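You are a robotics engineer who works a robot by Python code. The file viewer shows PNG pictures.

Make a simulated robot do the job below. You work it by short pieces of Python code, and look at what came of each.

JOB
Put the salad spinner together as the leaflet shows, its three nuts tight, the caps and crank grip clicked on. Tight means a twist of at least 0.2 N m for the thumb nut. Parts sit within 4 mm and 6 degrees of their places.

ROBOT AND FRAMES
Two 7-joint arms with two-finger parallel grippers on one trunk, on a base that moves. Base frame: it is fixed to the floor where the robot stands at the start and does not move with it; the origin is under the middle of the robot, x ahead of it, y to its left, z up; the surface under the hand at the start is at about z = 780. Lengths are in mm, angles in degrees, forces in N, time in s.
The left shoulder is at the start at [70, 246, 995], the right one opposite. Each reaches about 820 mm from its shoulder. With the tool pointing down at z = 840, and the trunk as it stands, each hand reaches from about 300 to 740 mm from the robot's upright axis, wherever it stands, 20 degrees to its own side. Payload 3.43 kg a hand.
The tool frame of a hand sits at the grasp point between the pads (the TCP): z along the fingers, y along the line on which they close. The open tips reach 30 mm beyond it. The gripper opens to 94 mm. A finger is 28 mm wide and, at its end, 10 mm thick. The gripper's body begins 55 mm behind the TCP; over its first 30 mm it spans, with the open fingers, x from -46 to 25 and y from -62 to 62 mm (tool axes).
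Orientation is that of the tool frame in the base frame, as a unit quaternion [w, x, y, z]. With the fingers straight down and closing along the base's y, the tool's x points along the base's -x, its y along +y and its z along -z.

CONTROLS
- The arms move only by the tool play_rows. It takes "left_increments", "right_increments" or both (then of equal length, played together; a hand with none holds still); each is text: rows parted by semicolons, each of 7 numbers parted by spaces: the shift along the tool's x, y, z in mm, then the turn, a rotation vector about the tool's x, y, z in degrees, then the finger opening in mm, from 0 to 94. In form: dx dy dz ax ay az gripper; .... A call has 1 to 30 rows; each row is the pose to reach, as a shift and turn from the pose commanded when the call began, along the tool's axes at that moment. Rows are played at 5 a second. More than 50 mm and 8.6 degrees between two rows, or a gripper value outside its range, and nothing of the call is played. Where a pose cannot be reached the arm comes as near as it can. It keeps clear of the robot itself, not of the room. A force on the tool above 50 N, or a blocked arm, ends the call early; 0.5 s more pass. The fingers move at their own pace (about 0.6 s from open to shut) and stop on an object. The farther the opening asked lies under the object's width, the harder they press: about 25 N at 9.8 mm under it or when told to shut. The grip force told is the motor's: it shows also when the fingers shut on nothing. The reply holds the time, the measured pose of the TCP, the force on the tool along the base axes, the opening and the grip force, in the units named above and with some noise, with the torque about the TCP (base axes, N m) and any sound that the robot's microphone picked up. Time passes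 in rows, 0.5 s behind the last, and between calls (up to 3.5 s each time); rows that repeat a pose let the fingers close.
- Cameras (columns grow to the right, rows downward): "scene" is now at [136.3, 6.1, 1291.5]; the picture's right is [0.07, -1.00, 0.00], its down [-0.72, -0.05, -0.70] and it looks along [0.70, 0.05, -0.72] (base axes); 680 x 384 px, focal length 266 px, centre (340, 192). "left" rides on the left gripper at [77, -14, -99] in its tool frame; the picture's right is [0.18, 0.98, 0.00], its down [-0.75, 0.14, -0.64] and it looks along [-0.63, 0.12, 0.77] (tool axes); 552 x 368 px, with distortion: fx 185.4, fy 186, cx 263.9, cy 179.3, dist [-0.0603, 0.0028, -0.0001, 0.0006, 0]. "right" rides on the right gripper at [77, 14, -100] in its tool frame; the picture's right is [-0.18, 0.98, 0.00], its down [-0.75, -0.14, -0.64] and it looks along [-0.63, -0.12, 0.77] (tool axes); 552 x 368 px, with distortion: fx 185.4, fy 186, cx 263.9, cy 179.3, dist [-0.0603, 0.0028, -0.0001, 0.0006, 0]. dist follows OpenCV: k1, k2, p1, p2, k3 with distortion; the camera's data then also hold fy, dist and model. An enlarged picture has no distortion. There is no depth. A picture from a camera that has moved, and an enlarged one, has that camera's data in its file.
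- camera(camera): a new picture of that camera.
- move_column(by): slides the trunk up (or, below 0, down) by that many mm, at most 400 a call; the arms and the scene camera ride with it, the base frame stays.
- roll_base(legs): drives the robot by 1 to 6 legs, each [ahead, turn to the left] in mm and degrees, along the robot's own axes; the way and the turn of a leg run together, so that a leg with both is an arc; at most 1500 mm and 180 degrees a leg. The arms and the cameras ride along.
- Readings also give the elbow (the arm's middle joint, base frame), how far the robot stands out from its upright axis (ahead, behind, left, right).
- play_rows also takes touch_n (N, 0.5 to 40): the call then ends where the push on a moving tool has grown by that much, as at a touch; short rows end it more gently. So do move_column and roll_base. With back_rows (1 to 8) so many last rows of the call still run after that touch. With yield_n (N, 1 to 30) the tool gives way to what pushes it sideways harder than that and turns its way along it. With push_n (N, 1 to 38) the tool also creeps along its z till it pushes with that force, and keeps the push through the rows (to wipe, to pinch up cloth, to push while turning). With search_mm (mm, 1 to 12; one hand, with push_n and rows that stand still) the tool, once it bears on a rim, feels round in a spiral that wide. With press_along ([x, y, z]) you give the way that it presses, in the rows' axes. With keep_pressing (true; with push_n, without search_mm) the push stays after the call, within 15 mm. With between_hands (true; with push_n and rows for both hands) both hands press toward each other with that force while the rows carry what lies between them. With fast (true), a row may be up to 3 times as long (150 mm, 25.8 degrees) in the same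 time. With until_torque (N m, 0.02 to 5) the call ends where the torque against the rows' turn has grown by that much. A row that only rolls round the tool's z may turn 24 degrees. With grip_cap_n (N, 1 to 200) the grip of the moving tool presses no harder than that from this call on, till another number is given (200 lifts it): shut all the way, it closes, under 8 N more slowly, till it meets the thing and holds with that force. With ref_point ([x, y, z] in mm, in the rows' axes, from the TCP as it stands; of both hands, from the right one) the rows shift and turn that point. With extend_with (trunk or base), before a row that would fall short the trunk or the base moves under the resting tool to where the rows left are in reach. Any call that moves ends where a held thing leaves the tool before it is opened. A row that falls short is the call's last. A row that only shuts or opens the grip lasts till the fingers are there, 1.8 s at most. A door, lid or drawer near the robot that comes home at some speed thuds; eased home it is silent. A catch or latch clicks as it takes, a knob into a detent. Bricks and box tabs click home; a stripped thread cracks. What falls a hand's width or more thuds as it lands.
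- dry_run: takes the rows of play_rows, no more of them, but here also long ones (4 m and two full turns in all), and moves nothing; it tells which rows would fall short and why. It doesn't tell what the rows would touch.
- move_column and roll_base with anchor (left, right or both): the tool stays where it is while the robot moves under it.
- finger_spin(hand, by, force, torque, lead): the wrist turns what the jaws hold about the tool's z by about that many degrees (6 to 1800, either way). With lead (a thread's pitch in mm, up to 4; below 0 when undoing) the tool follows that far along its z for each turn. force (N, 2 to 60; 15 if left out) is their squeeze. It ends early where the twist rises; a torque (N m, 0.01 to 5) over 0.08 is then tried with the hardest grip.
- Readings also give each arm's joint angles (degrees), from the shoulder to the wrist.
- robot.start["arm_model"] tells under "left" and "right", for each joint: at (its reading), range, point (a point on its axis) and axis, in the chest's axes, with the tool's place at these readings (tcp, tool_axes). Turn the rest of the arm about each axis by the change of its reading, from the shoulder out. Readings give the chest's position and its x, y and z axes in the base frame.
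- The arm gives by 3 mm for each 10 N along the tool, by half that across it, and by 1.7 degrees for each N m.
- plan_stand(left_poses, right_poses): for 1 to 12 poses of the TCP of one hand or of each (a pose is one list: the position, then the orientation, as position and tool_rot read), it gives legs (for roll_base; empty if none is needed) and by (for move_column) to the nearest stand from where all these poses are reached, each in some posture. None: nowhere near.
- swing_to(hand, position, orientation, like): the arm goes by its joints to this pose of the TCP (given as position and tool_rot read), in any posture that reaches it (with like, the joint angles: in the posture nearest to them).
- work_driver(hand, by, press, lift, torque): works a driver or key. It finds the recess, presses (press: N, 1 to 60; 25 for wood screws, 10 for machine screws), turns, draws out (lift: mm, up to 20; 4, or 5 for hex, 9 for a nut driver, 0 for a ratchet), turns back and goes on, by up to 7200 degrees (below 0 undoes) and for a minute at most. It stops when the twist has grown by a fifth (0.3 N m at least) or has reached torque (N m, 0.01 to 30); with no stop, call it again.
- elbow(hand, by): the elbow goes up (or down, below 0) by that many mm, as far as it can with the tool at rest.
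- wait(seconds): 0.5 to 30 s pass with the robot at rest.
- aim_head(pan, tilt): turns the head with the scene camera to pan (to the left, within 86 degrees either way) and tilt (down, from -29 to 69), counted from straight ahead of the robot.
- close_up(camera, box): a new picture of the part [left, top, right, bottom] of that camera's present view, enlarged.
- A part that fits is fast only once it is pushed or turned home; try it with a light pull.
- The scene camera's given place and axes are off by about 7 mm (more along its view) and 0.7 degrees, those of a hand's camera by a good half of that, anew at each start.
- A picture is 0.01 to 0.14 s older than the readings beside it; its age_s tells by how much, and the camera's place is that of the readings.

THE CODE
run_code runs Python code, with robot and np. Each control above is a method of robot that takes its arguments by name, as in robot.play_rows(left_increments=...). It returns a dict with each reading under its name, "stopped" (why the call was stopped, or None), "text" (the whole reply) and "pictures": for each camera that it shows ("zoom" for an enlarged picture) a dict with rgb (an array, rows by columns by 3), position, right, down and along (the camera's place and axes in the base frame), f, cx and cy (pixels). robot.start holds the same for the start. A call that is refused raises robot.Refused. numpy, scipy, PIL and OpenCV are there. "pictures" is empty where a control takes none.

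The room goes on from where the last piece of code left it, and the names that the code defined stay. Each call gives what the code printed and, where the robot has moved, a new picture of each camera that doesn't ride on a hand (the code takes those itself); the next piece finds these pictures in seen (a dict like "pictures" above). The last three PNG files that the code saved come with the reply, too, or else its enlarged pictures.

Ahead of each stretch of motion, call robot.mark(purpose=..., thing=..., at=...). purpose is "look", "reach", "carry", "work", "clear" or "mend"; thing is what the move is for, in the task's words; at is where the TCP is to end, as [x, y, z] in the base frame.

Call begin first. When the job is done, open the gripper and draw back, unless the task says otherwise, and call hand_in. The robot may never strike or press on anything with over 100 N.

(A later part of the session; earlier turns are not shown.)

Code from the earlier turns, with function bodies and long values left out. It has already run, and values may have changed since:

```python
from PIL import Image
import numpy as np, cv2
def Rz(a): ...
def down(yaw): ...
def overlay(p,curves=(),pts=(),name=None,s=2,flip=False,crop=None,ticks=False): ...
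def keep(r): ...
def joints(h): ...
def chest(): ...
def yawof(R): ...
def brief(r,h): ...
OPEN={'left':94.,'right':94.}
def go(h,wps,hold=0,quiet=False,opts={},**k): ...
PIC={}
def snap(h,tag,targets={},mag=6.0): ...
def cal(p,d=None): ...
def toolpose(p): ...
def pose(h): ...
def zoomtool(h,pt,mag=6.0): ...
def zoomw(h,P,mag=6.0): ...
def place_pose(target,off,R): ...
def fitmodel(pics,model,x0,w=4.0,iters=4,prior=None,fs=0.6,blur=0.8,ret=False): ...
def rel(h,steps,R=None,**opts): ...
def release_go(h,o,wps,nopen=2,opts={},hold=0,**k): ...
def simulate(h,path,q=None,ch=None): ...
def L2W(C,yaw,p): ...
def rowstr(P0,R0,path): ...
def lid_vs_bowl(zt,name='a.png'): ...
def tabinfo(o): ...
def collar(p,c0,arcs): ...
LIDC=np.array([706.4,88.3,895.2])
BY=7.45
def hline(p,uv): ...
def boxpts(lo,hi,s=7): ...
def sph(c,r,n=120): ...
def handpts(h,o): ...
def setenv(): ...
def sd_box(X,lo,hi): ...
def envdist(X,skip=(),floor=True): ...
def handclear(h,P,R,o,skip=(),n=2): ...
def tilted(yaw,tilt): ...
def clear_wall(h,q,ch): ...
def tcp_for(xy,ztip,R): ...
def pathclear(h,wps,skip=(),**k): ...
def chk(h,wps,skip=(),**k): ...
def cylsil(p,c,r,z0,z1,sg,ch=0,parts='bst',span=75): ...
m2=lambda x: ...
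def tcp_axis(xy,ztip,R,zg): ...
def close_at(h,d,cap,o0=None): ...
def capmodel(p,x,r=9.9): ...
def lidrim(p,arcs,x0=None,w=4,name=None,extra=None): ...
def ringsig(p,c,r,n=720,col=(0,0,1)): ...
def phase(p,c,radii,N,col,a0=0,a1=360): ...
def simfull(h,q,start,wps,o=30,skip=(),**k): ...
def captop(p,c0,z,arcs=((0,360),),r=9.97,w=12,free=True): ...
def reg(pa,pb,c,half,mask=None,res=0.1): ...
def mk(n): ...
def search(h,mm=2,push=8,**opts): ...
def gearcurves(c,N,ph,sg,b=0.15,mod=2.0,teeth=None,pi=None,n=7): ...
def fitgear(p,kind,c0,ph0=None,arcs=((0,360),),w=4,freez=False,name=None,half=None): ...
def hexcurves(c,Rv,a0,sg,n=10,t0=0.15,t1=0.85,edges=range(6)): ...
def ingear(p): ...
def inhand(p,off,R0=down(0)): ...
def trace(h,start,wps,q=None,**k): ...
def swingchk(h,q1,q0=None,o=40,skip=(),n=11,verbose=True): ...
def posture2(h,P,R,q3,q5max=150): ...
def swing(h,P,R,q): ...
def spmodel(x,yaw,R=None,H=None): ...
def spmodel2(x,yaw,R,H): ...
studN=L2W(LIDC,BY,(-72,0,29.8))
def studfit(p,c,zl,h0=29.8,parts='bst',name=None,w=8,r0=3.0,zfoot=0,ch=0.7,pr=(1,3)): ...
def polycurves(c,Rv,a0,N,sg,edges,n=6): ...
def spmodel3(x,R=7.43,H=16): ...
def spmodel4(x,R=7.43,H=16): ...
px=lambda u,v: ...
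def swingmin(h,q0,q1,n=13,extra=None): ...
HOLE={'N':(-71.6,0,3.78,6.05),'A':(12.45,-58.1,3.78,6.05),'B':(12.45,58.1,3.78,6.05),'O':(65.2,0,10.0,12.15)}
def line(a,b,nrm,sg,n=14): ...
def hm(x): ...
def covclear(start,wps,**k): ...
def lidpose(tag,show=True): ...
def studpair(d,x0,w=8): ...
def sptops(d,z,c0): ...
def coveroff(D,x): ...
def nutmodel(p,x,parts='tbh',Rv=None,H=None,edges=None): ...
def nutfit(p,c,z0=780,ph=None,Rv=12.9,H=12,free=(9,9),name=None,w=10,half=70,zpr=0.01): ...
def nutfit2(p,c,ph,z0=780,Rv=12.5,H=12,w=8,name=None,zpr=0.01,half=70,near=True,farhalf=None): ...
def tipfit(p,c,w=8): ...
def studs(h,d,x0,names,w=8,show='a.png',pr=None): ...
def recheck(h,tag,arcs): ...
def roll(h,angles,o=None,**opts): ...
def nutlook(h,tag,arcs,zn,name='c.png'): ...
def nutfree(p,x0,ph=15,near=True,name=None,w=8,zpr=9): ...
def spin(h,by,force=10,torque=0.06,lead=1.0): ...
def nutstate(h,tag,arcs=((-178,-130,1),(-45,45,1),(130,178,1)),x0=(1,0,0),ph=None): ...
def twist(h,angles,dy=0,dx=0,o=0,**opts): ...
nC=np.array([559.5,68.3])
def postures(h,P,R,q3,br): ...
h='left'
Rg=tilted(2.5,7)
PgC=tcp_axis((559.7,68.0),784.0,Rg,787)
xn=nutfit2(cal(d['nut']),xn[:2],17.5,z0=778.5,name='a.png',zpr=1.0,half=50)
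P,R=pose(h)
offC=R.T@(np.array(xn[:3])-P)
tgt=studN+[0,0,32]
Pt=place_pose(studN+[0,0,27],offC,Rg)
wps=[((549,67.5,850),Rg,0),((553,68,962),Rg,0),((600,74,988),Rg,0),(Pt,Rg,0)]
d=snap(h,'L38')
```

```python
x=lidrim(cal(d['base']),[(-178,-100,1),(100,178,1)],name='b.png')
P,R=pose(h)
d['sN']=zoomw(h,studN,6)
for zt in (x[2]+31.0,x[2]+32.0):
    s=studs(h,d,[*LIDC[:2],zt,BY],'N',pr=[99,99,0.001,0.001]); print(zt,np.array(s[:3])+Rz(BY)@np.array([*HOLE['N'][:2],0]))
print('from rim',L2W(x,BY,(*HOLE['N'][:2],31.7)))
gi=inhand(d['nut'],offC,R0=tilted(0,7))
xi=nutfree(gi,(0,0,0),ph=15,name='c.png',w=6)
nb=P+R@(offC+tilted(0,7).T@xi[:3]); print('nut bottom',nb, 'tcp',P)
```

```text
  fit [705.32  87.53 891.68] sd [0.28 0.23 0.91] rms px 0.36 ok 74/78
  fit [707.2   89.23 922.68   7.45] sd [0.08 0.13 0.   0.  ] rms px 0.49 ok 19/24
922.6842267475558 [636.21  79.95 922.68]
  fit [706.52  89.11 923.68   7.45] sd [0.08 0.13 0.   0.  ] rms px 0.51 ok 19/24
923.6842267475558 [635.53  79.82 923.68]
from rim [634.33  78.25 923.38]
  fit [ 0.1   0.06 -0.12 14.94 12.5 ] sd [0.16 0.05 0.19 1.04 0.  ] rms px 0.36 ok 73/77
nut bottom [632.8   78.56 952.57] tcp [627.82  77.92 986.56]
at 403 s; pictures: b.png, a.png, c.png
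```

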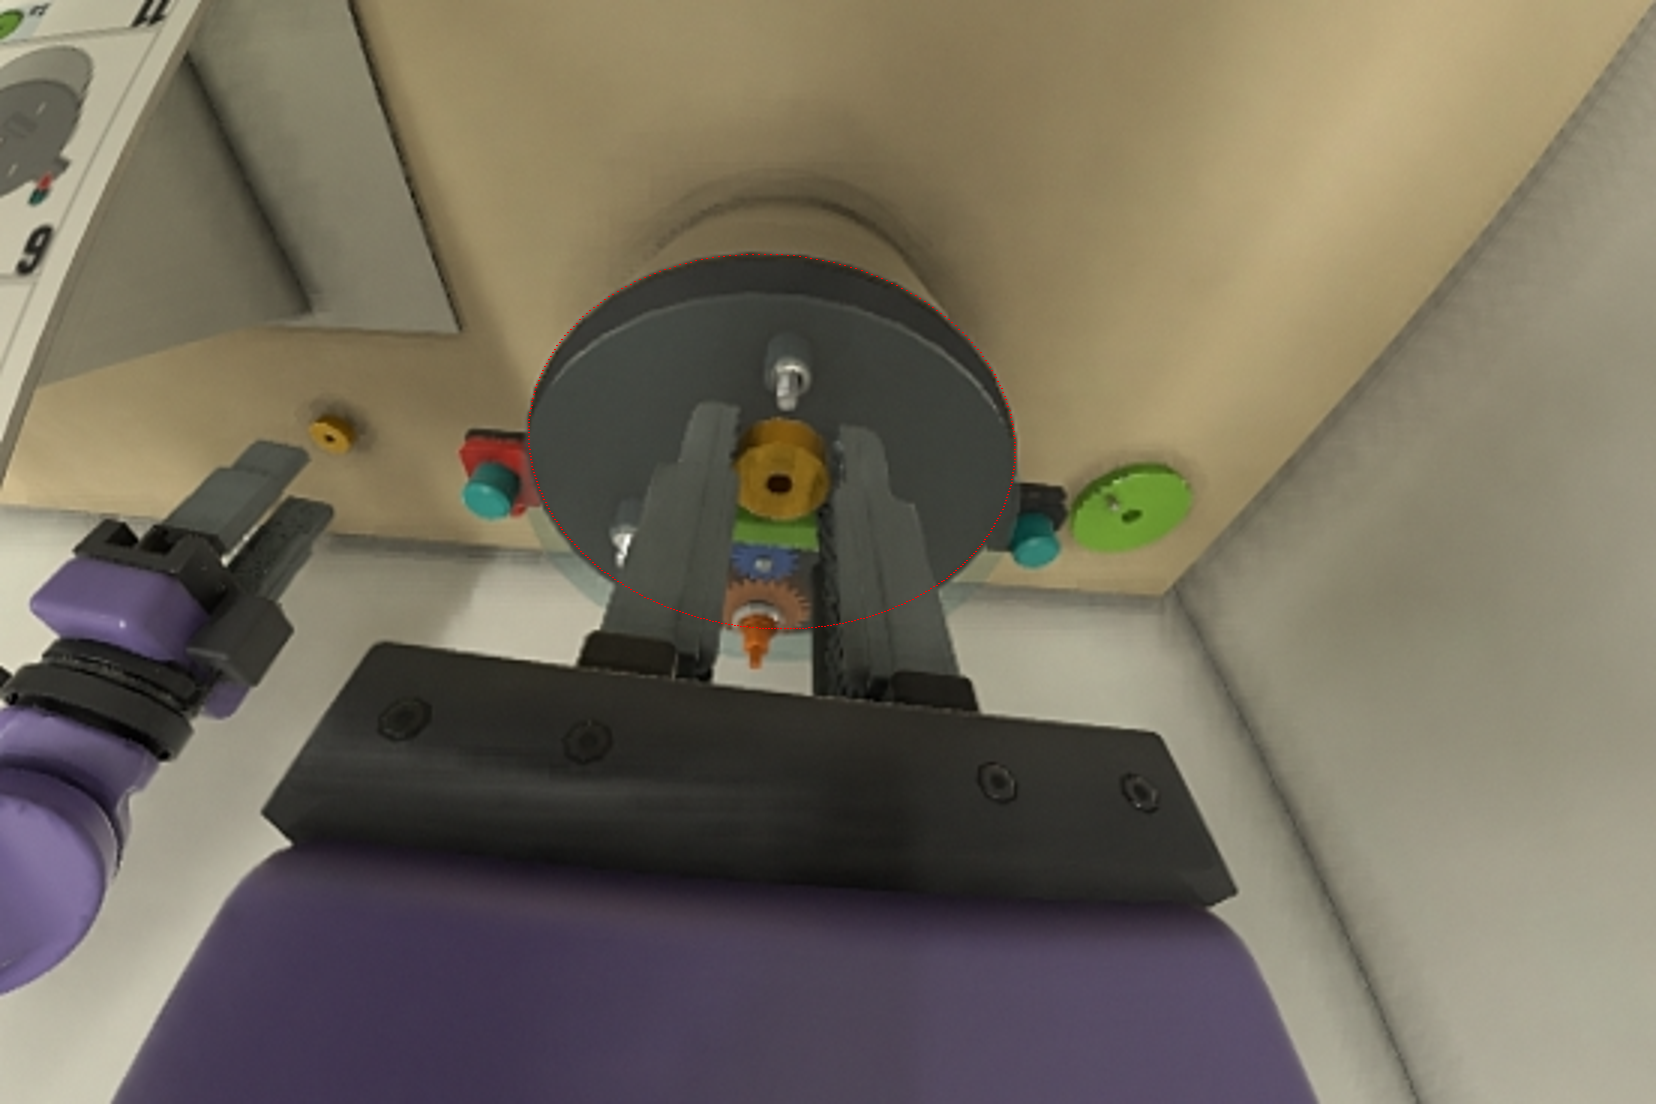

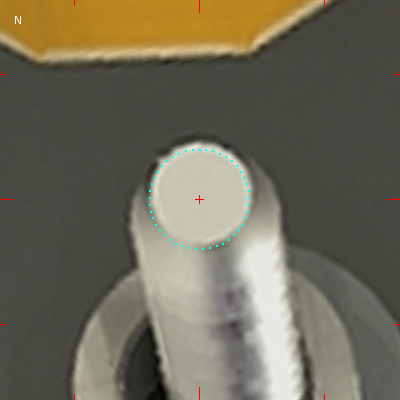

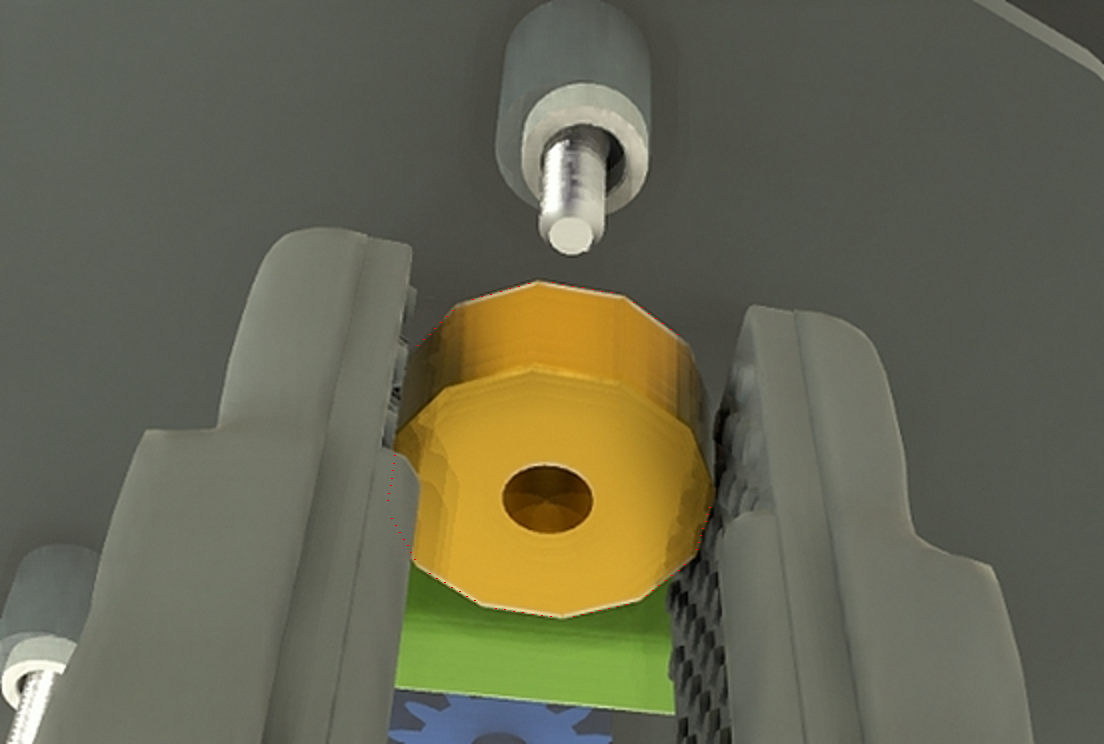

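```python
for arcs in ([(-178,-100,1),(100,178,1),(35,70,1),(-65,-40,1)],[(-150,-105,1),(105,150,1),(35,70,1),(-65,-40,1)],[(-178,-150,1),(150,178,1),(35,70,1),(-65,-40,1)]):
    x=lidrim(cal(d['base']),arcs)
    print('   stud',L2W(x,BY,(*HOLE['N'][:2],31.7)))
for k in range(3):
    p=zoomw(h,studN,6); P,R=toolpose(p)
    dd={'sN':p}; s=studs(h,dd,[*LIDC[:2],925.5,BY],'N',pr=[99,99,0.001,0.001],show=None); st=np.array(s[:3])+Rz(BY)@np.array([*HOLE['N'][:2],0])
    nb=P+R@(offC+tilted(0,7).T@xi[:3]); print('tcp',P,'stud-nut',st-nb)
```

```text
fit [704.93  87.47 893.56] sd [0.26 0.24 0.65] rms px 0.48 ok 94/107
   stud [633.93  78.19 925.26]
  fit [705.59  87.5  894.3 ] sd [0.3  0.23 0.57] rms px 0.23 ok 63/73
   stud [634.59  78.21 926.  ]
  fit [703.97  87.12 895.2 ] sd [0.33 0.48 0.64] rms px 0.33 ok 50/57
   stud [632.97  77.84 926.9 ]
  fit [705.31  88.83 925.5    7.45] sd [0.08 0.13 0.   0.  ] rms px 0.43 ok 19/24
tcp [627.82  77.92 986.56] stud-nut [  1.51   0.99 -27.07]
  fit [705.29  88.8  925.5    7.45] sd [0.08 0.13 0.   0.  ] rms px 0.53 ok 20/24
tcp [627.82  77.92 986.56] stud-nut [  1.5    0.95 -27.07]
  fit [705.31  88.83 925.5    7.45] sd [0.08 0.13 0.   0.  ] rms px 0.43 ok 19/24
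tcp [627.82  77.92 986.56] stud-nut [  1.51   0.98 -27.07]
at 403 s; pictures: 1426_zoom.png, 1428_zoom.png, 1430_zoom.png
```

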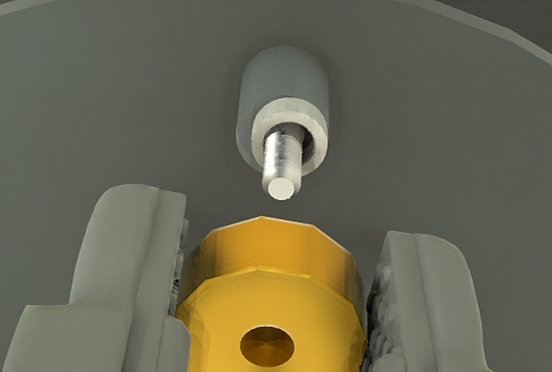

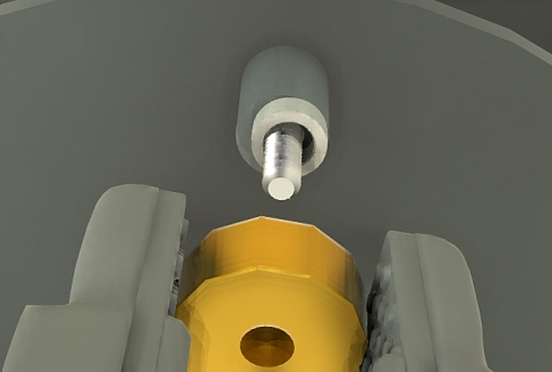

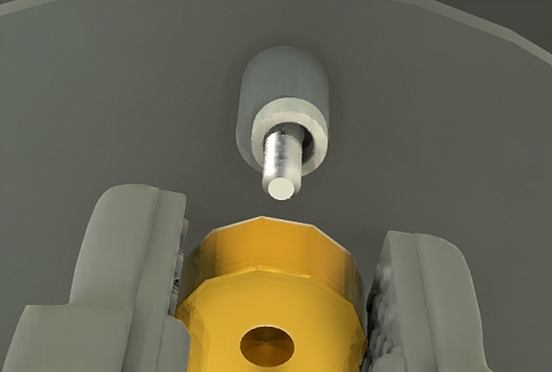

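```python
def spfit(p,c,zl,name=None):
    a=np.degrees(np.arctan2(p['position'][1]-c[1],p['position'][0]-c[0]))
    m=lambda x:cylsil(p,x,7.5,zl+0.5,zl+9,0,parts='bs',span=80)
    x=fitmodel(p,m,c[:2],w=12,iters=6)
    if name: overlay(p,[np.concatenate([v[0] for v in m(x)])],name=name,s=2)
    return x
stN=np.array([634.35,79.55,925.5])
p=zoomw(h,stN-[0,0,20],6); sp0=spfit(cal(p),stN,894.2,'a.png')
rel(h,[(0.8,0.5,-8),(1.5,1.0,-17),(1.5,1.0,-22),(1.5,1.0,-24)])
p=zoomw(h,stN-[0,0,15],6); sp1=spfit(cal(p),sp0,894.2,'b.png')
P,R=toolpose(p); nb=P+R@(offC+tilted(0,7).T@xi[:3]); print('stud-nut',stN+[*(sp1-sp0),0]-nb,'spacer shift',sp1-sp0)
```

```text
fit [634.93  79.37] sd [0.05 0.03] rms px 0.20 ok 67/68
t=404.5 left P=[630.8  79.4 963.6] yaw=2.7 tilt=[7.19 0.52] open=23.9 grip=12.0 F=[0.0, 0.0, -1.1] T=[-0.01, 0.02, -0.01] q=[136.4, 8.5, 30.2, 125.5, -63.8, -33.3, 84.0] chestz=1238.7 stopped=None
   >> left joints allow a turn about the tool's z of: [270.0, -140.0]
   >> stops so far: 1
  fit [635.63  79.04] sd [0.04 0.03] rms px 0.21 ok 68/68
stud-nut [-0.64 -0.95 -3.77] spacer shift [ 0.7  -0.33]
at 404 s; pictures: scene, a.png, b.png
```

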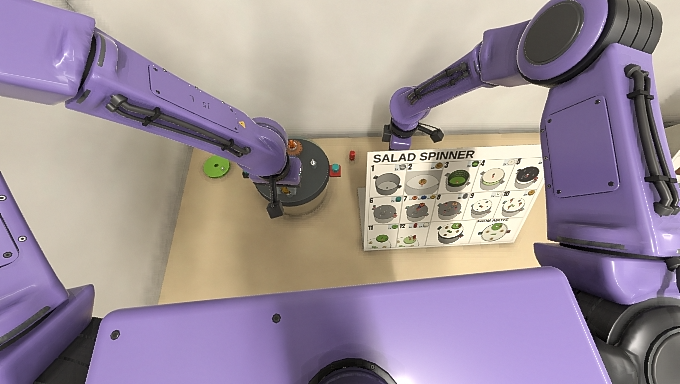

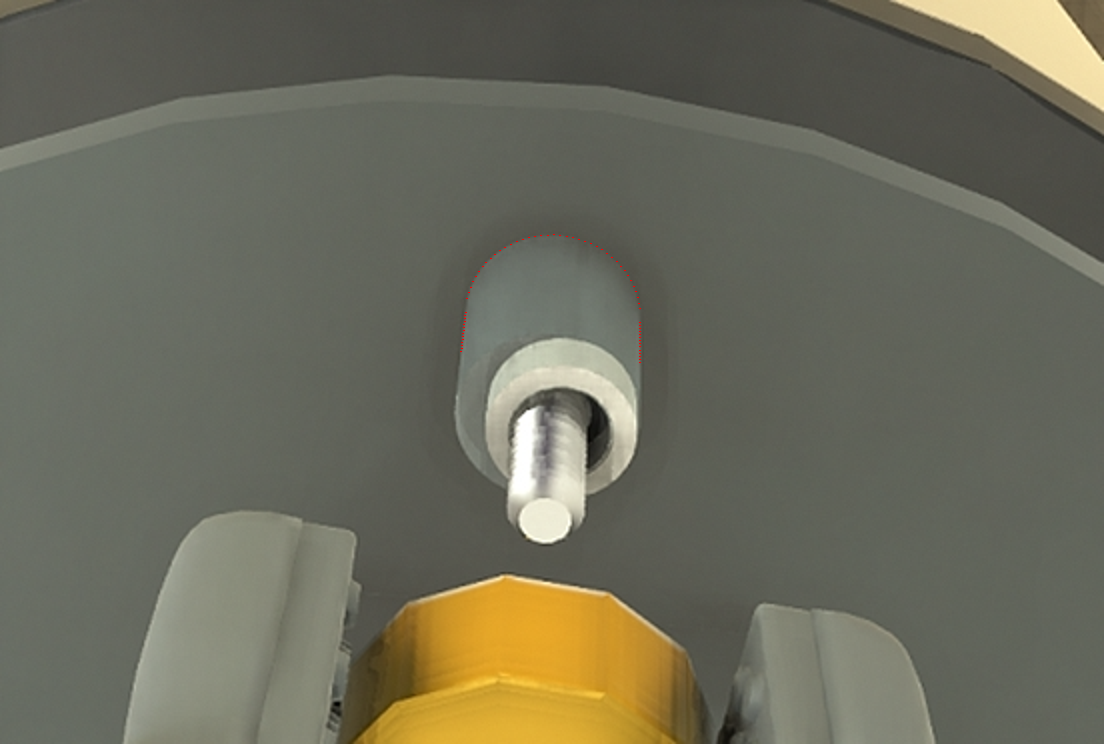

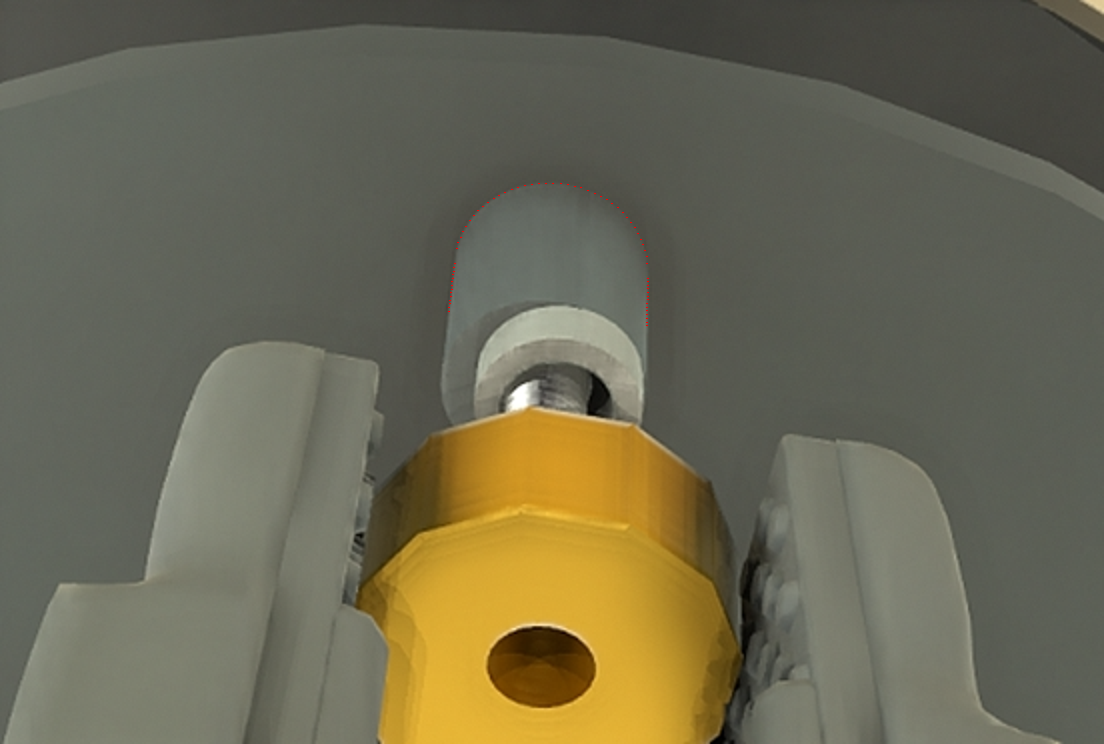

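```python
def nutC_state(tag,name='b.png'):
    p=zoomw(h,stN-[0,0,10],5); PIC[tag]={'z':p}; sp=spfit(cal(p),sp0,894.2)
    P,R=toolpose(p); gi=inhand(p,offC,R0=tilted(0,7)); xi_=nutfree(gi,xi[:3],ph=15,name=name,w=6)
    nb=P+R@(offC+tilted(0,7).T@xi_[:3]); print('stud-nut',stN+[*(sp-sp0),0]-nb,'spacer shift',sp-sp0); return nb
r=rel(h,[(-0.5,-0.9,-1),(-0.5,-0.9,-2.5),(-0.5,-0.9,-4),(-0.5,-0.9,-5.5),(-0.5,-0.9,-7),(-0.5,-0.9,-8.5),(-0.5,-0.9,-10),(-0.5,-0.9,-11.5),(-0.5,-0.9,-13)],touch_n=2.5)
nb=nutC_state('L39')
```

```text
t=406.1 left P=[631.   78.8 960.7] yaw=2.7 tilt=[7.19 0.52] open=23.9 grip=12.4 F=[0.7, 0.1, -0.7] T=[-0.01, -0.04, -0.01] q=[136.1, 7.5, 30.0, 125.3, -64.4, -32.5, 84.6] chestz=1238.6 stopped=stopped in row 6 (left hand): the force on the tool changed by as much as was asked; the commanded pose now lies on the row's line, as far along as the tool got
   >> left joints allow a turn about the tool's z of: [270.0, -140.0]
   >> stops so far: 1
   >> stopped in row 6 (left hand): the force on the tool changed by as much as was asked; the commanded pose now lies on the row's line, as far along as the tool got
  fit [636.92  79.13] sd [0.05 0.03] rms px 0.14 ok 68/68
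  fit [ 0.01  0.04 -0.08 15.04 12.5 ] sd [0.17 0.05 0.2  1.09 0.  ] rms px 0.30 ok 65/77
stud-nut [-0.06  0.56 -0.67] spacer shift [ 2.   -0.24]
at 406 s; pictures: scene, b.png
```

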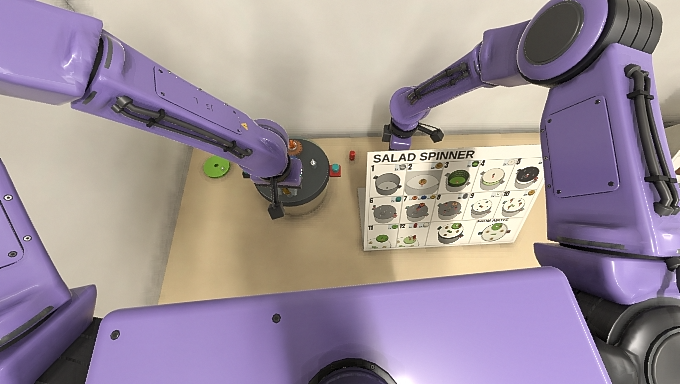

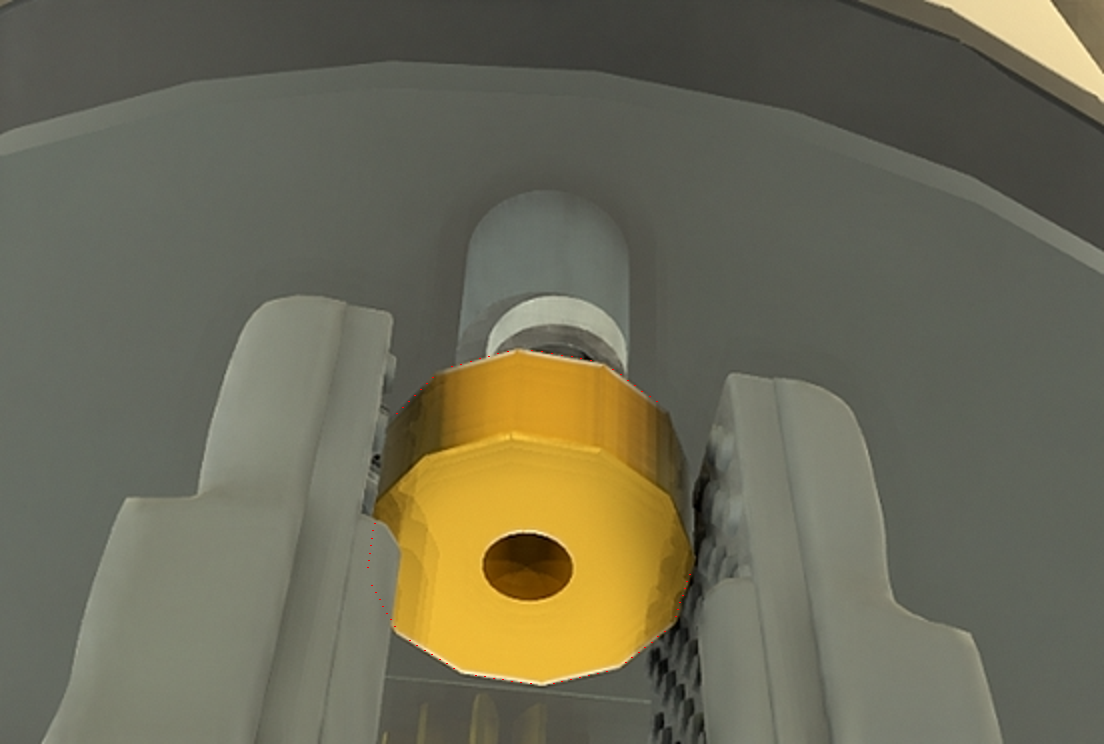

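```python
def vroll(h,angles,off,**opts):
    R=pose(h)[1]; dn=R.T@np.array([0,0,-1.])
    rows='; '.join('0 0 0 '+' '.join(f'{v:.3f}' for v in dn*a)+f' {OPEN[h]}' for a in angles)
    r=keep(robot.play_rows(**{h+'_increments':rows},ref_point=[float(v) for v in off],press_along=[float(v) for v in dn],**opts)); brief(r,h); return r
P,R=pose(h); nb=P+R@offC; q=joints(h)
for a in range(0,130,20):
    Ra=Rz(-a)@R; s=simulate(h,[(nb-[0,0,7]-Ra@offC,Ra,0)],q=q); q=s['q']; print(a,s,handclear(h,nb-[0,0,7]-Ra@offC,Ra,24,('studN','spN'),n=1))
```

```text
0 {'leaf': (112, 'body'), 'own': 155, 'wall': 157, 'err': 0.0, 'q': array([135.,   7.,  29., 125., -66., -32.,  85.])} ([(83.6, 'ch2')], [(5.7, 'cover')])
20 {'leaf': (121, 'body'), 'own': 161, 'wall': 121, 'err': 0.0, 'q': array([132.,  14.,  31., 125., -70., -35.,  67.])} ([(81.0, 'ch2')], [(5.7, 'cover')])
40 {'leaf': (133, 'body'), 'own': 177, 'wall': 86, 'err': 0.0, 'q': array([128.,  21.,  34., 125., -71., -41.,  45.])} ([(78.9, 'ch2')], [(5.7, 'cover')])
60 {'leaf': (146, 'body'), 'own': 191, 'wall': 59, 'err': 0.0, 'q': array([124.,  27.,  38., 124., -70., -46.,  23.])} ([(76.8, 'ch2')], [(5.7, 'cover')])
80 {'leaf': (156, 'body'), 'own': 200, 'wall': 40, 'err': 0.0, 'q': array([119.,  32.,  42., 122., -67., -52.,   1.])} ([(74.4, 'ch2')], [(5.7, 'cover')])
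100 {'leaf': (145, 'body'), 'own': 207, 'wall': 29, 'err': 0.0, 'q': array([115.,  35.,  47., 120., -64., -58., -20.])} ([(72.5, 'ch2')], [(5.7, 'cover')])
120 {'leaf': (133, 'body'), 'own': 213, 'wall': 25, 'err': 0.0, 'q': array([111.,  36.,  51., 117., -62., -65., -40.])} ([(72.3, 'ch2')], [(5.7, 'cover')])
at 406 s; pictures: none, as the robot has not moved
```

```python
robot.mark(purpose='work',thing='thumb nut (start on stud)',at=[631,78.8,953])
r=vroll(h,[0,0,3,8,14,20,26,32,38,43,45,45],offC,push_n=4,yield_n=1.5,until_torque=0.1)
print('wall',clear_wall(h,joints(h),chest()))
nb=nutC_state('L40')
```

```text
t=408.9 left P=[632.3  81.4 954.4] yaw=-41.9 tilt=[ 5.32 -4.98] open=23.9 grip=12.1 F=[0.6, -2.0, 0.2] T=[-0.04, -0.04, 0.0] q=[129.0, 20.5, 33.4, 124.4, -68.2, -38.4, 37.3] chestz=1240.4 stopped=None
   >> left joints allow a turn about the tool's z of: [220.0, -220.0]
   >> stops so far: 1
wall 91
  fit [636.09  78.4 ] sd [0.05 0.04] rms px 0.21 ok 65/68
  fit [ 0.1   0.06  0.02 14.81 12.5 ] sd [0.18 0.05 0.2  1.15 0.  ] rms px 0.39 ok 66/77
stud-nut [-1.37  0.62  4.07] spacer shift [ 1.16 -0.97]
at 409 s; pictures: scene, b.png
```

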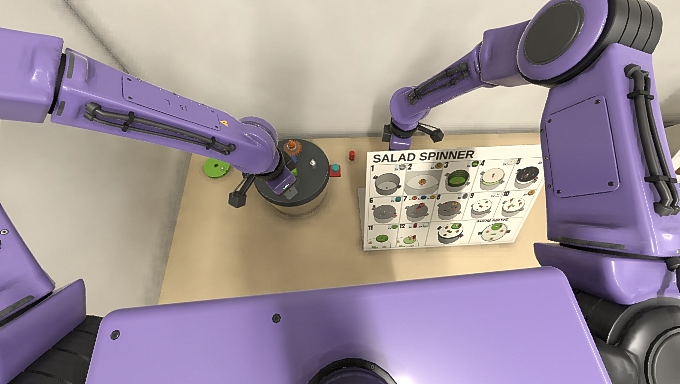

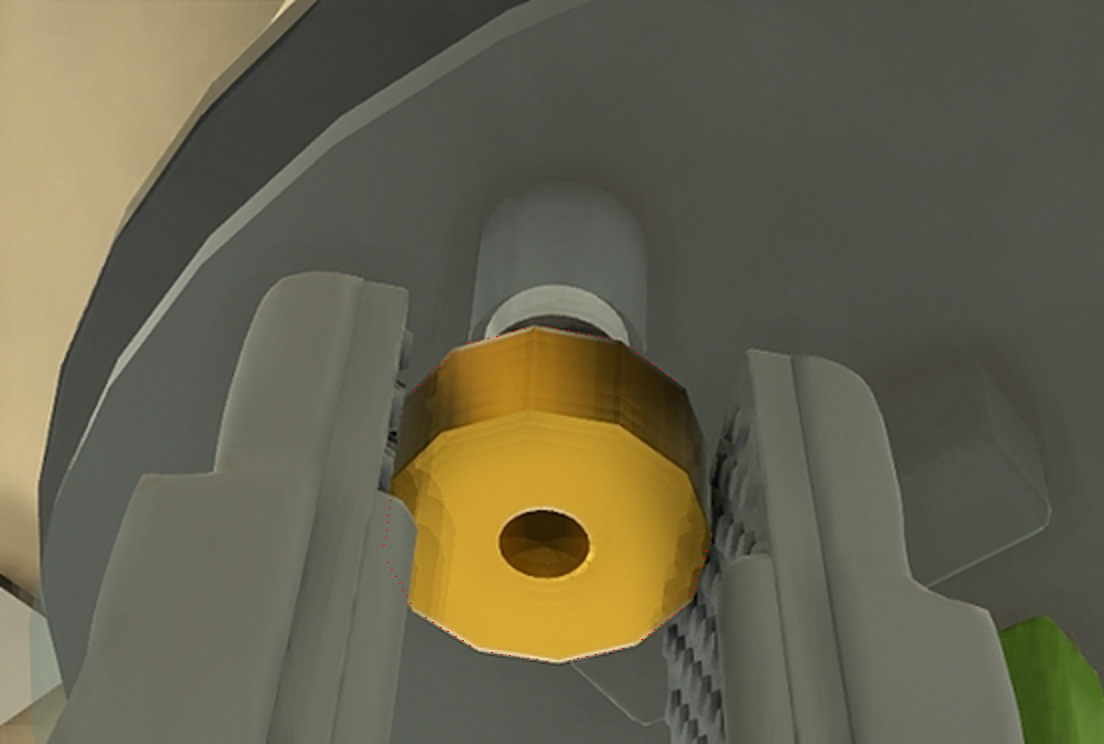

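```python
P,R=pose(h); nb=P+R@offC; print(P,nb)
Rv_=down(-12)
Pv=np.array([635.6,79.0,953.0])+[-1.0,0.2,0]
OPEN[h]=33
print(chk(h,[(Pv,Rv_,33)],skip=('studN','spN')))
release_go(h,33,[(Pv,Rv_,33)],nopen=2)
d,x,xn=nutstate(h,'L41',arcs=[(-150,-105,1),(105,150,1),(50,75,1),(-65,-40,1)],x0=(1,0,0))
```

```text
[633.    81.26 955.27] [636.76  77.98 921.41]
(7, {'leaf': (112, 'body'), 'own': 168, 'wall': 93, 'err': 0.0, 'q': array([130.,  12.,  32., 119., -52., -42.,  59.])}, 'every row is in reach') ('body', (76.6, 'ch2', 6), 'fingers', (7.2, 'cover', 4))
True
t=411.2 left P=[633.8  79.8 952.4] yaw=-12.2 tilt=[0.28 0.43] open=32.5 grip=0.0 F=[0.1, -0.7, -0.6] T=[0.02, 0.0, -0.01] q=[130.5, 11.5, 32.3, 119.6, -52.4, -41.5, 59.5] chestz=1240.0 stopped=None
   >> left joints allow a turn about the tool's z of: [250.0, -150.0]
   >> stops so far: 1
   leaflet clearance (111, 'body')
  fit [707.23  88.09 892.97] sd [0.24 0.21 0.52] rms px 0.26 ok 58/68
  fit [ 3.    0.33  0.   15.27 12.5  12.  ] sd [0.04 0.06 0.01 1.29 0.01 0.01] rms px 0.49 ok 50/56
  fit [ 2.9   0.22  0.17 15.2  12.5 ] sd [0.19 0.05 0.27 1.19 0.  ] rms px 0.61 ok 64/77
tcp in lid [-73.06   1.01  58.45] nut bottom in lid [-70.06   0.36  25.04] yaw -12.27361504642032 lid [707.23  88.09 892.97]
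at 411 s; pictures: scene, a.png
```

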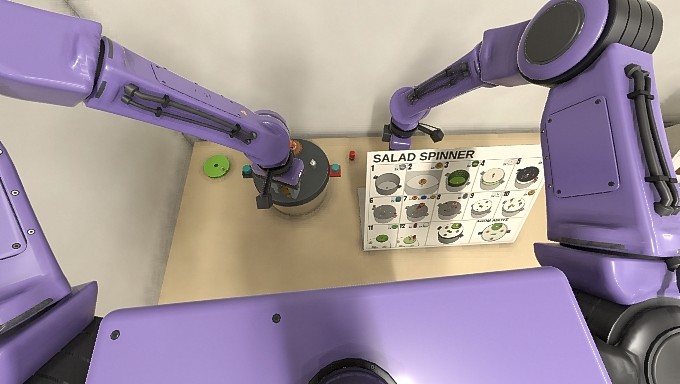

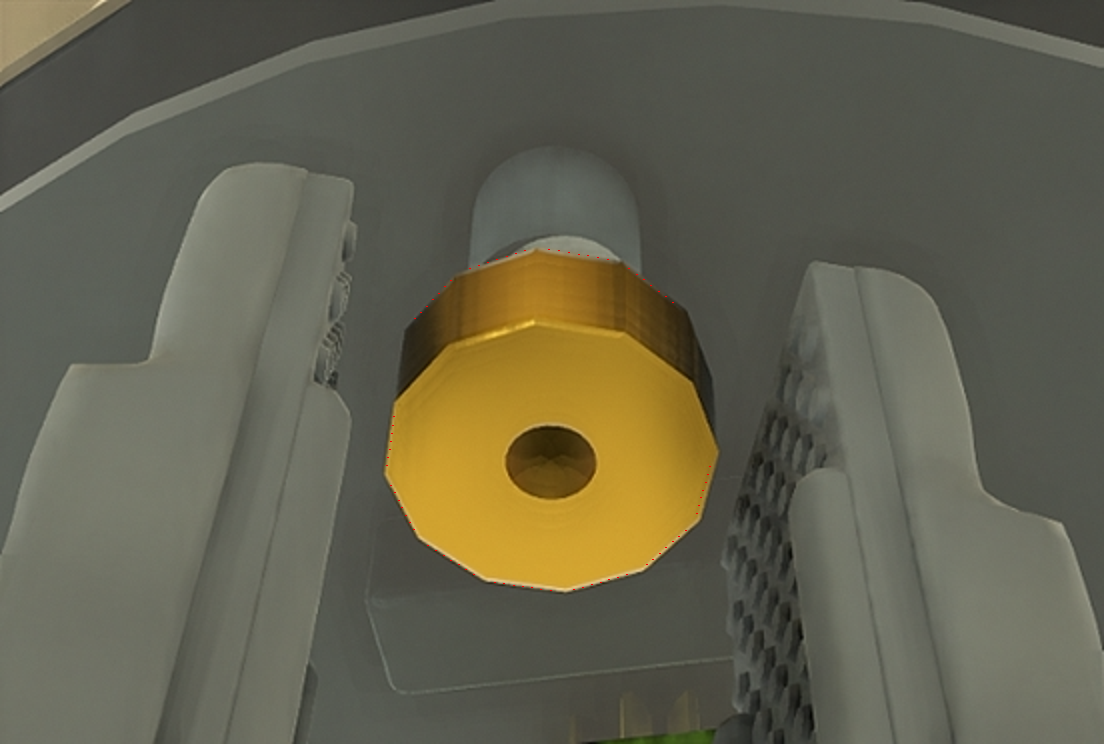

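```python
robot.mark(purpose='work',thing='thumb nut (screw down)',at=[635.4,79.6,949])
rel(h,[(1.7,-0.15,0.3)])
r=spin(h,1600)
print(r['text'].split('\n')[-1])
d,x,xn=nutstate(h,'L42',arcs=[(-150,-105,1),(105,150,1),(50,75,1),(-65,-40,1)],x0=(1,0,0))
Image.fromarray(d['base']['rgb']).resize((1104,736),Image.LANCZOS).save('b.png')
```

```text
t=411.8 left P=[635.7  79.4 952.8] yaw=-12.3 tilt=[0.35 0.08] open=32.5 grip=0.0 F=[0.0, -0.1, 0.7] T=[0.04, 0.03, -0.02] q=[130.4, 11.6, 32.3, 119.4, -52.3, -41.6, 59.3] chestz=1240.0 stopped=None
   >> left joints allow a turn about the tool's z of: [250.0, -150.0]
   >> stops so far: 1
t=475.0 left P=[636.3  78.6 950.7] yaw=123.6 tilt=[0.64 0.7 ] open=37.8 grip=0.0 F=[-0.1, 1.3, 0.7] T=[-0.03, 0.0, 0.02] q=[115.4, 27.9, 47.3, 119.4, -66.6, -63.4, -149.7] chestz=1238.2 stopped=None
   >> left_mean force: [-0.24, -0.06, -0.39]
   >> right_mean force: [-0.14, 0.12, -0.32]
   >> stops so far: 1
   >> fingers rolled: 1130.0
   >> strokes: 7
   wall 59 leaf (81, 'cam')
strokes: 7
  fit [706.82  88.75 892.64] sd [0.52 0.33 0.39] rms px 0.21 ok 43/68
  fit [ 3.36  0.13  0.   13.18 12.5  12.  ] sd [0.04 0.05 0.01 1.11 0.01 0.01] rms px 0.43 ok 56/56
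  fit [ 3.26  0.09  0.18 13.05 12.5 ] sd [0.16 0.05 0.23 1.06 0.  ] rms px 0.51 ok 64/70
tcp in lid [-72.29  -0.51  55.06] nut bottom in lid [-73.33   2.72  21.65] yaw 123.50289220573131 lid [706.82  88.75 892.64]
at 475 s; pictures: scene, a.png, b.png
```

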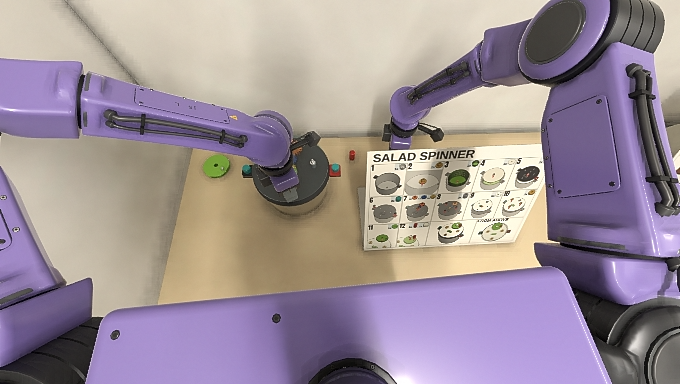

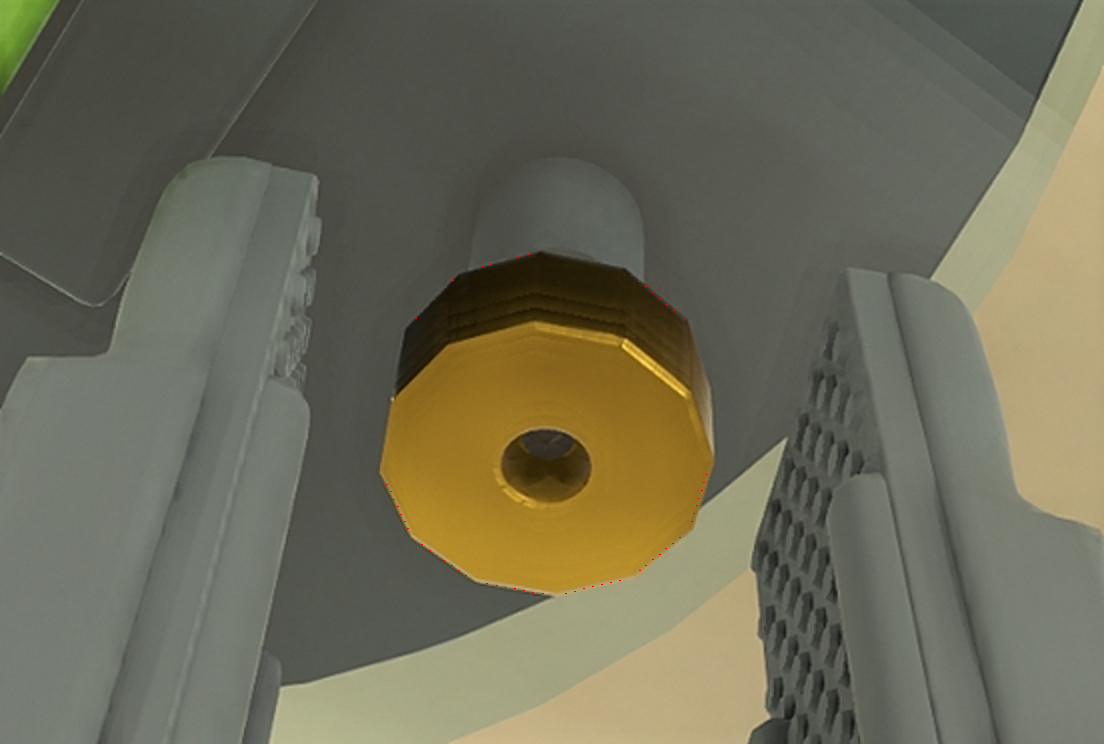

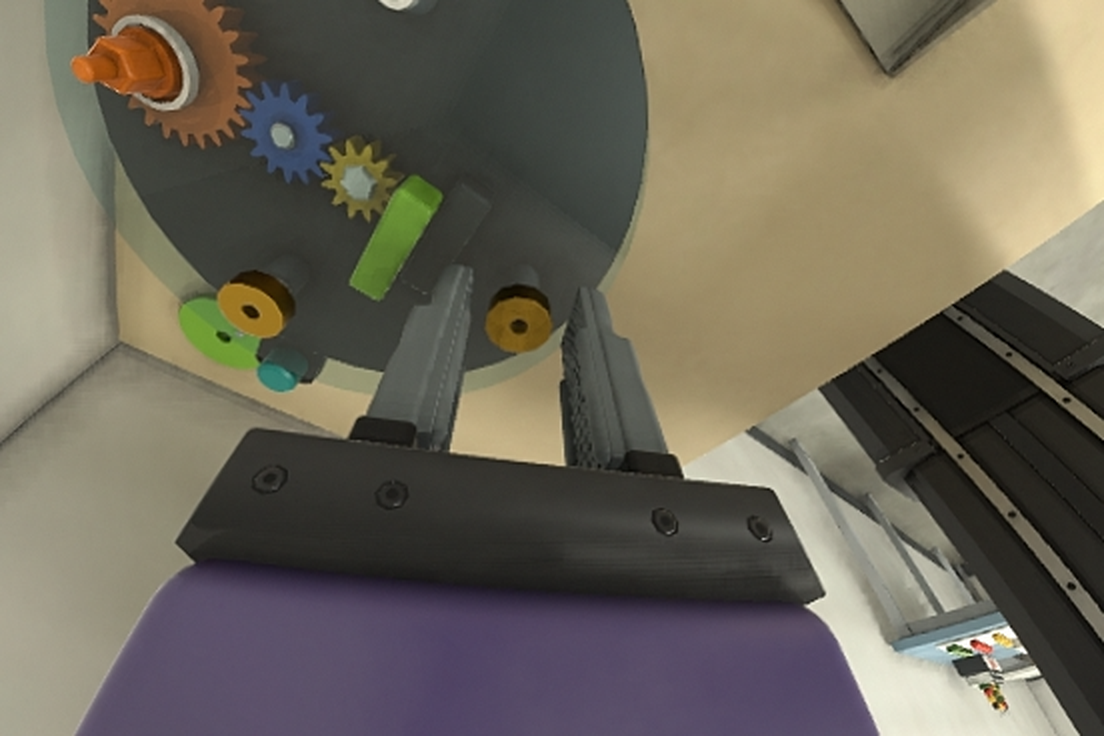

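```python
print(r['text']); print({k:v for k,v in r.items() if k not in('text','pictures') and not k.startswith(('left','right'))})
p=zoomw(h,stN-[0,0,10],6); Image.fromarray(p['rgb']).resize((1104,736),Image.LANCZOS).save('a.png')
```

```text
time_s: 475.0
left_position: [636.3, 78.6, 950.7]
left_tool_rot: [-0.008, 0.881, -0.472, 0.002]
left_ft_force: [-0.1, 1.3, 0.7]
left_mean force: [-0.24, -0.06, -0.39]
left_torque: [-0.03, 0.0, 0.02]
left_opening: 37.8
left_grasp_force: 0.0
left_joint angles: [115.4, 27.9, 47.3, 119.4, -66.6, -63.4, -149.7]
left_elbow: [508.8, 319.3, 1334.5]
right_position: [820.9, -189.1, 860.6]
right_tool_rot: [0.001, -0.697, 0.718, 0.001]
right_ft_force: [0.4, -1.0, 0.3]
right_mean force: [-0.14, 0.12, -0.32]
right_torque: [0.0, -0.03, 0.0]
right_opening: 36.4
right_grasp_force: 0.1
right_joint angles: [113.1, 7.7, 14.9, 87.5, -24.7, -35.8, -38.6]
right_elbow: [662.2, -303.9, 1326.8]
trunk travel left (down, up): [-820.0, 20.0]
robot x, y, heading: [268.7, -100.0, 11.5]
stands out: [582.0, 272.0, 437.0, 339.0]
chest position: [267.7, -100.6, 1238.2]
chest axes: [[0.9796, 0.2008, -0.0001], [-0.2008, 0.9796, 0.0005], [0.0002, -0.0005, 1.0]]
head pan, tilt: [-5.0, 66.0]
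stops so far: 1
fingers rolled: 1130.0
strokes: 7
{'stopped': None, 'time_s': 475.0, 'trunk travel left (down, up)': [-820.0, 20.0], 'robot x, y, heading': [268.7, -100.0, 11.5], 'stands out': [582.0, 272.0, 437.0, 339.0], 'chest position': [267.7, -100.6, 1238.2], 'chest axes': [[0.9796, 0.2008, -0.0001], [-0.2008, 0.9796, 0.0005], [0.0002, -0.0005, 1.0]], 'head pan, tilt': [-5.0, 66.0], 'stops so far': 1, 'fingers rolled': 1130.0, 'strokes': 7}
at 475 s; pictures: a.png
```

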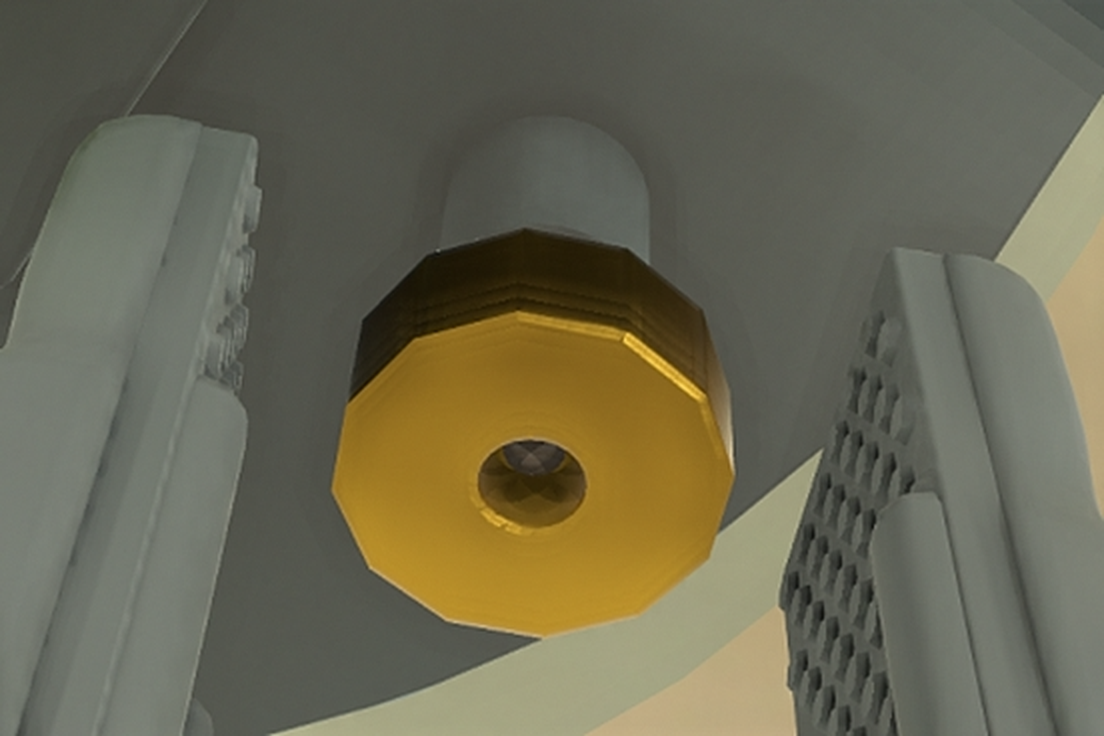

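```python
P,R=pose(h); q=joints(h)
for a in range(0,250,20):
    Ra=Rz(a)@R; s=simulate(h,[(P,Ra,0)],q=q); q=s['q']; print(a,round(yawof(Ra)),s)
```

```text
0 124 {'leaf': (82, 'cam'), 'own': 200, 'wall': 59, 'err': 0.0, 'q': array([ 115.,   28.,   47.,  119.,  -67.,  -63., -150.])}
20 144 {'leaf': (104, 'cam'), 'own': 199, 'wall': 70, 'err': 0.0, 'q': array([ 118.,   25.,   44.,  119.,  -65.,  -60., -132.])}
40 164 {'leaf': (117, 'body'), 'own': 198, 'wall': 83, 'err': 0.0, 'q': array([ 121.,   22.,   42.,  119.,  -63.,  -56., -114.])}
60 -176 {'leaf': (110, 'body'), 'own': 196, 'wall': 97, 'err': 0.0, 'q': array([123.,  19.,  39., 118., -60., -52., -97.])}
80 -156 {'leaf': (108, 'body'), 'own': 192, 'wall': 112, 'err': 0.0, 'q': array([126.,  16.,  36., 118., -56., -48., -80.])}
100 -136 {'leaf': (112, 'body'), 'own': 187, 'wall': 128, 'err': 0.0, 'q': array([128.,  13.,  33., 118., -52., -44., -65.])}
120 -116 {'leaf': (120, 'body'), 'own': 181, 'wall': 146, 'err': 0.0, 'q': array([131.,   9.,  31., 118., -47., -40., -50.])}
140 -96 {'leaf': (131, 'body'), 'own': 175, 'wall': 164, 'err': 0.0, 'q': array([133.,   5.,  28., 118., -41., -36., -35.])}
160 -76 {'leaf': (138, 'flange'), 'own': 169, 'wall': 182, 'err': 0.0, 'q': array([135.,   2.,  26., 118., -35., -32., -22.])}
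180 -56 {'leaf': (131, 'body'), 'own': 164, 'wall': 189, 'err': 0.0, 'q': array([137.,  -2.,  24., 118., -27., -29.,  -9.])}
200 -36 {'leaf': (121, 'body'), 'own': 159, 'wall': 189, 'err': 0.0, 'q': array([138.,  -5.,  22., 119., -19., -27.,   3.])}
220 -16 {'leaf': (114, 'body'), 'own': 154, 'wall': 189, 'err': 0.0, 'q': array([140.,  -9.,  21., 119., -10., -25.,  15.])}
240 4 {'leaf': (111, 'body'), 'own': 149, 'wall': 189, 'err': 0.0, 'q': array([141., -12.,  19., 119.,  -1., -24.,  27.])}
at 475 s; pictures: none, as the robot has not moved
```

```python
P,R=pose(h); t=R.T@np.array([-0.9,1.3,0])
rows=[f'{t[0]*k:.2f} {t[1]*k:.2f} 0 0 0 {-a} 34' for k,a in [(1,7),(1,28),(1,52),(1,76),(1,100),(1,124),(1,148),(1,170),(1,182)]]
r=keep(robot.play_rows(left_increments='; '.join(rows))); OPEN[h]=34; brief(r,h)
d,x,xn=nutstate(h,'L43',arcs=[(-178,-105,1),(105,178,1),(-45,45,1)],x0=(1,0,0))
```

```text
t=477.2 left P=[634.7  80.4 950. ] yaw=-54.0 tilt=[0.62 0.71] open=33.7 grip=0.0 F=[-0.6, -0.3, -0.2] T=[-0.02, 0.01, -0.02] q=[137.2, -1.7, 25.0, 119.5, -33.7, -29.3, -0.1] chestz=1239.7 stopped=None
   >> left joints allow a turn about the tool's z of: [210.0, -80.0]
   >> stops so far: 1
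  fit [707.14  87.67 894.76] sd [0.21 0.25 0.33] rms px 0.36 ok 99/117
  fit [ 2.89  0.09  0.   12.53 12.5  12.  ] sd [0.04 0.06 0.01 1.21 0.01 0.01] rms px 0.47 ok 51/56
  fit [ 2.52  0.03  0.53 12.16 12.5 ] sd [0.18 0.06 0.24 1.14 0.  ] rms px 0.49 ok 63/70
tcp in lid [-71.9    1.52  54.81] nut bottom in lid [-70.3   -0.3   21.73] yaw -54.084203131645445 lid [707.14  87.67 894.76]
at 477 s; pictures: scene, a.png
```

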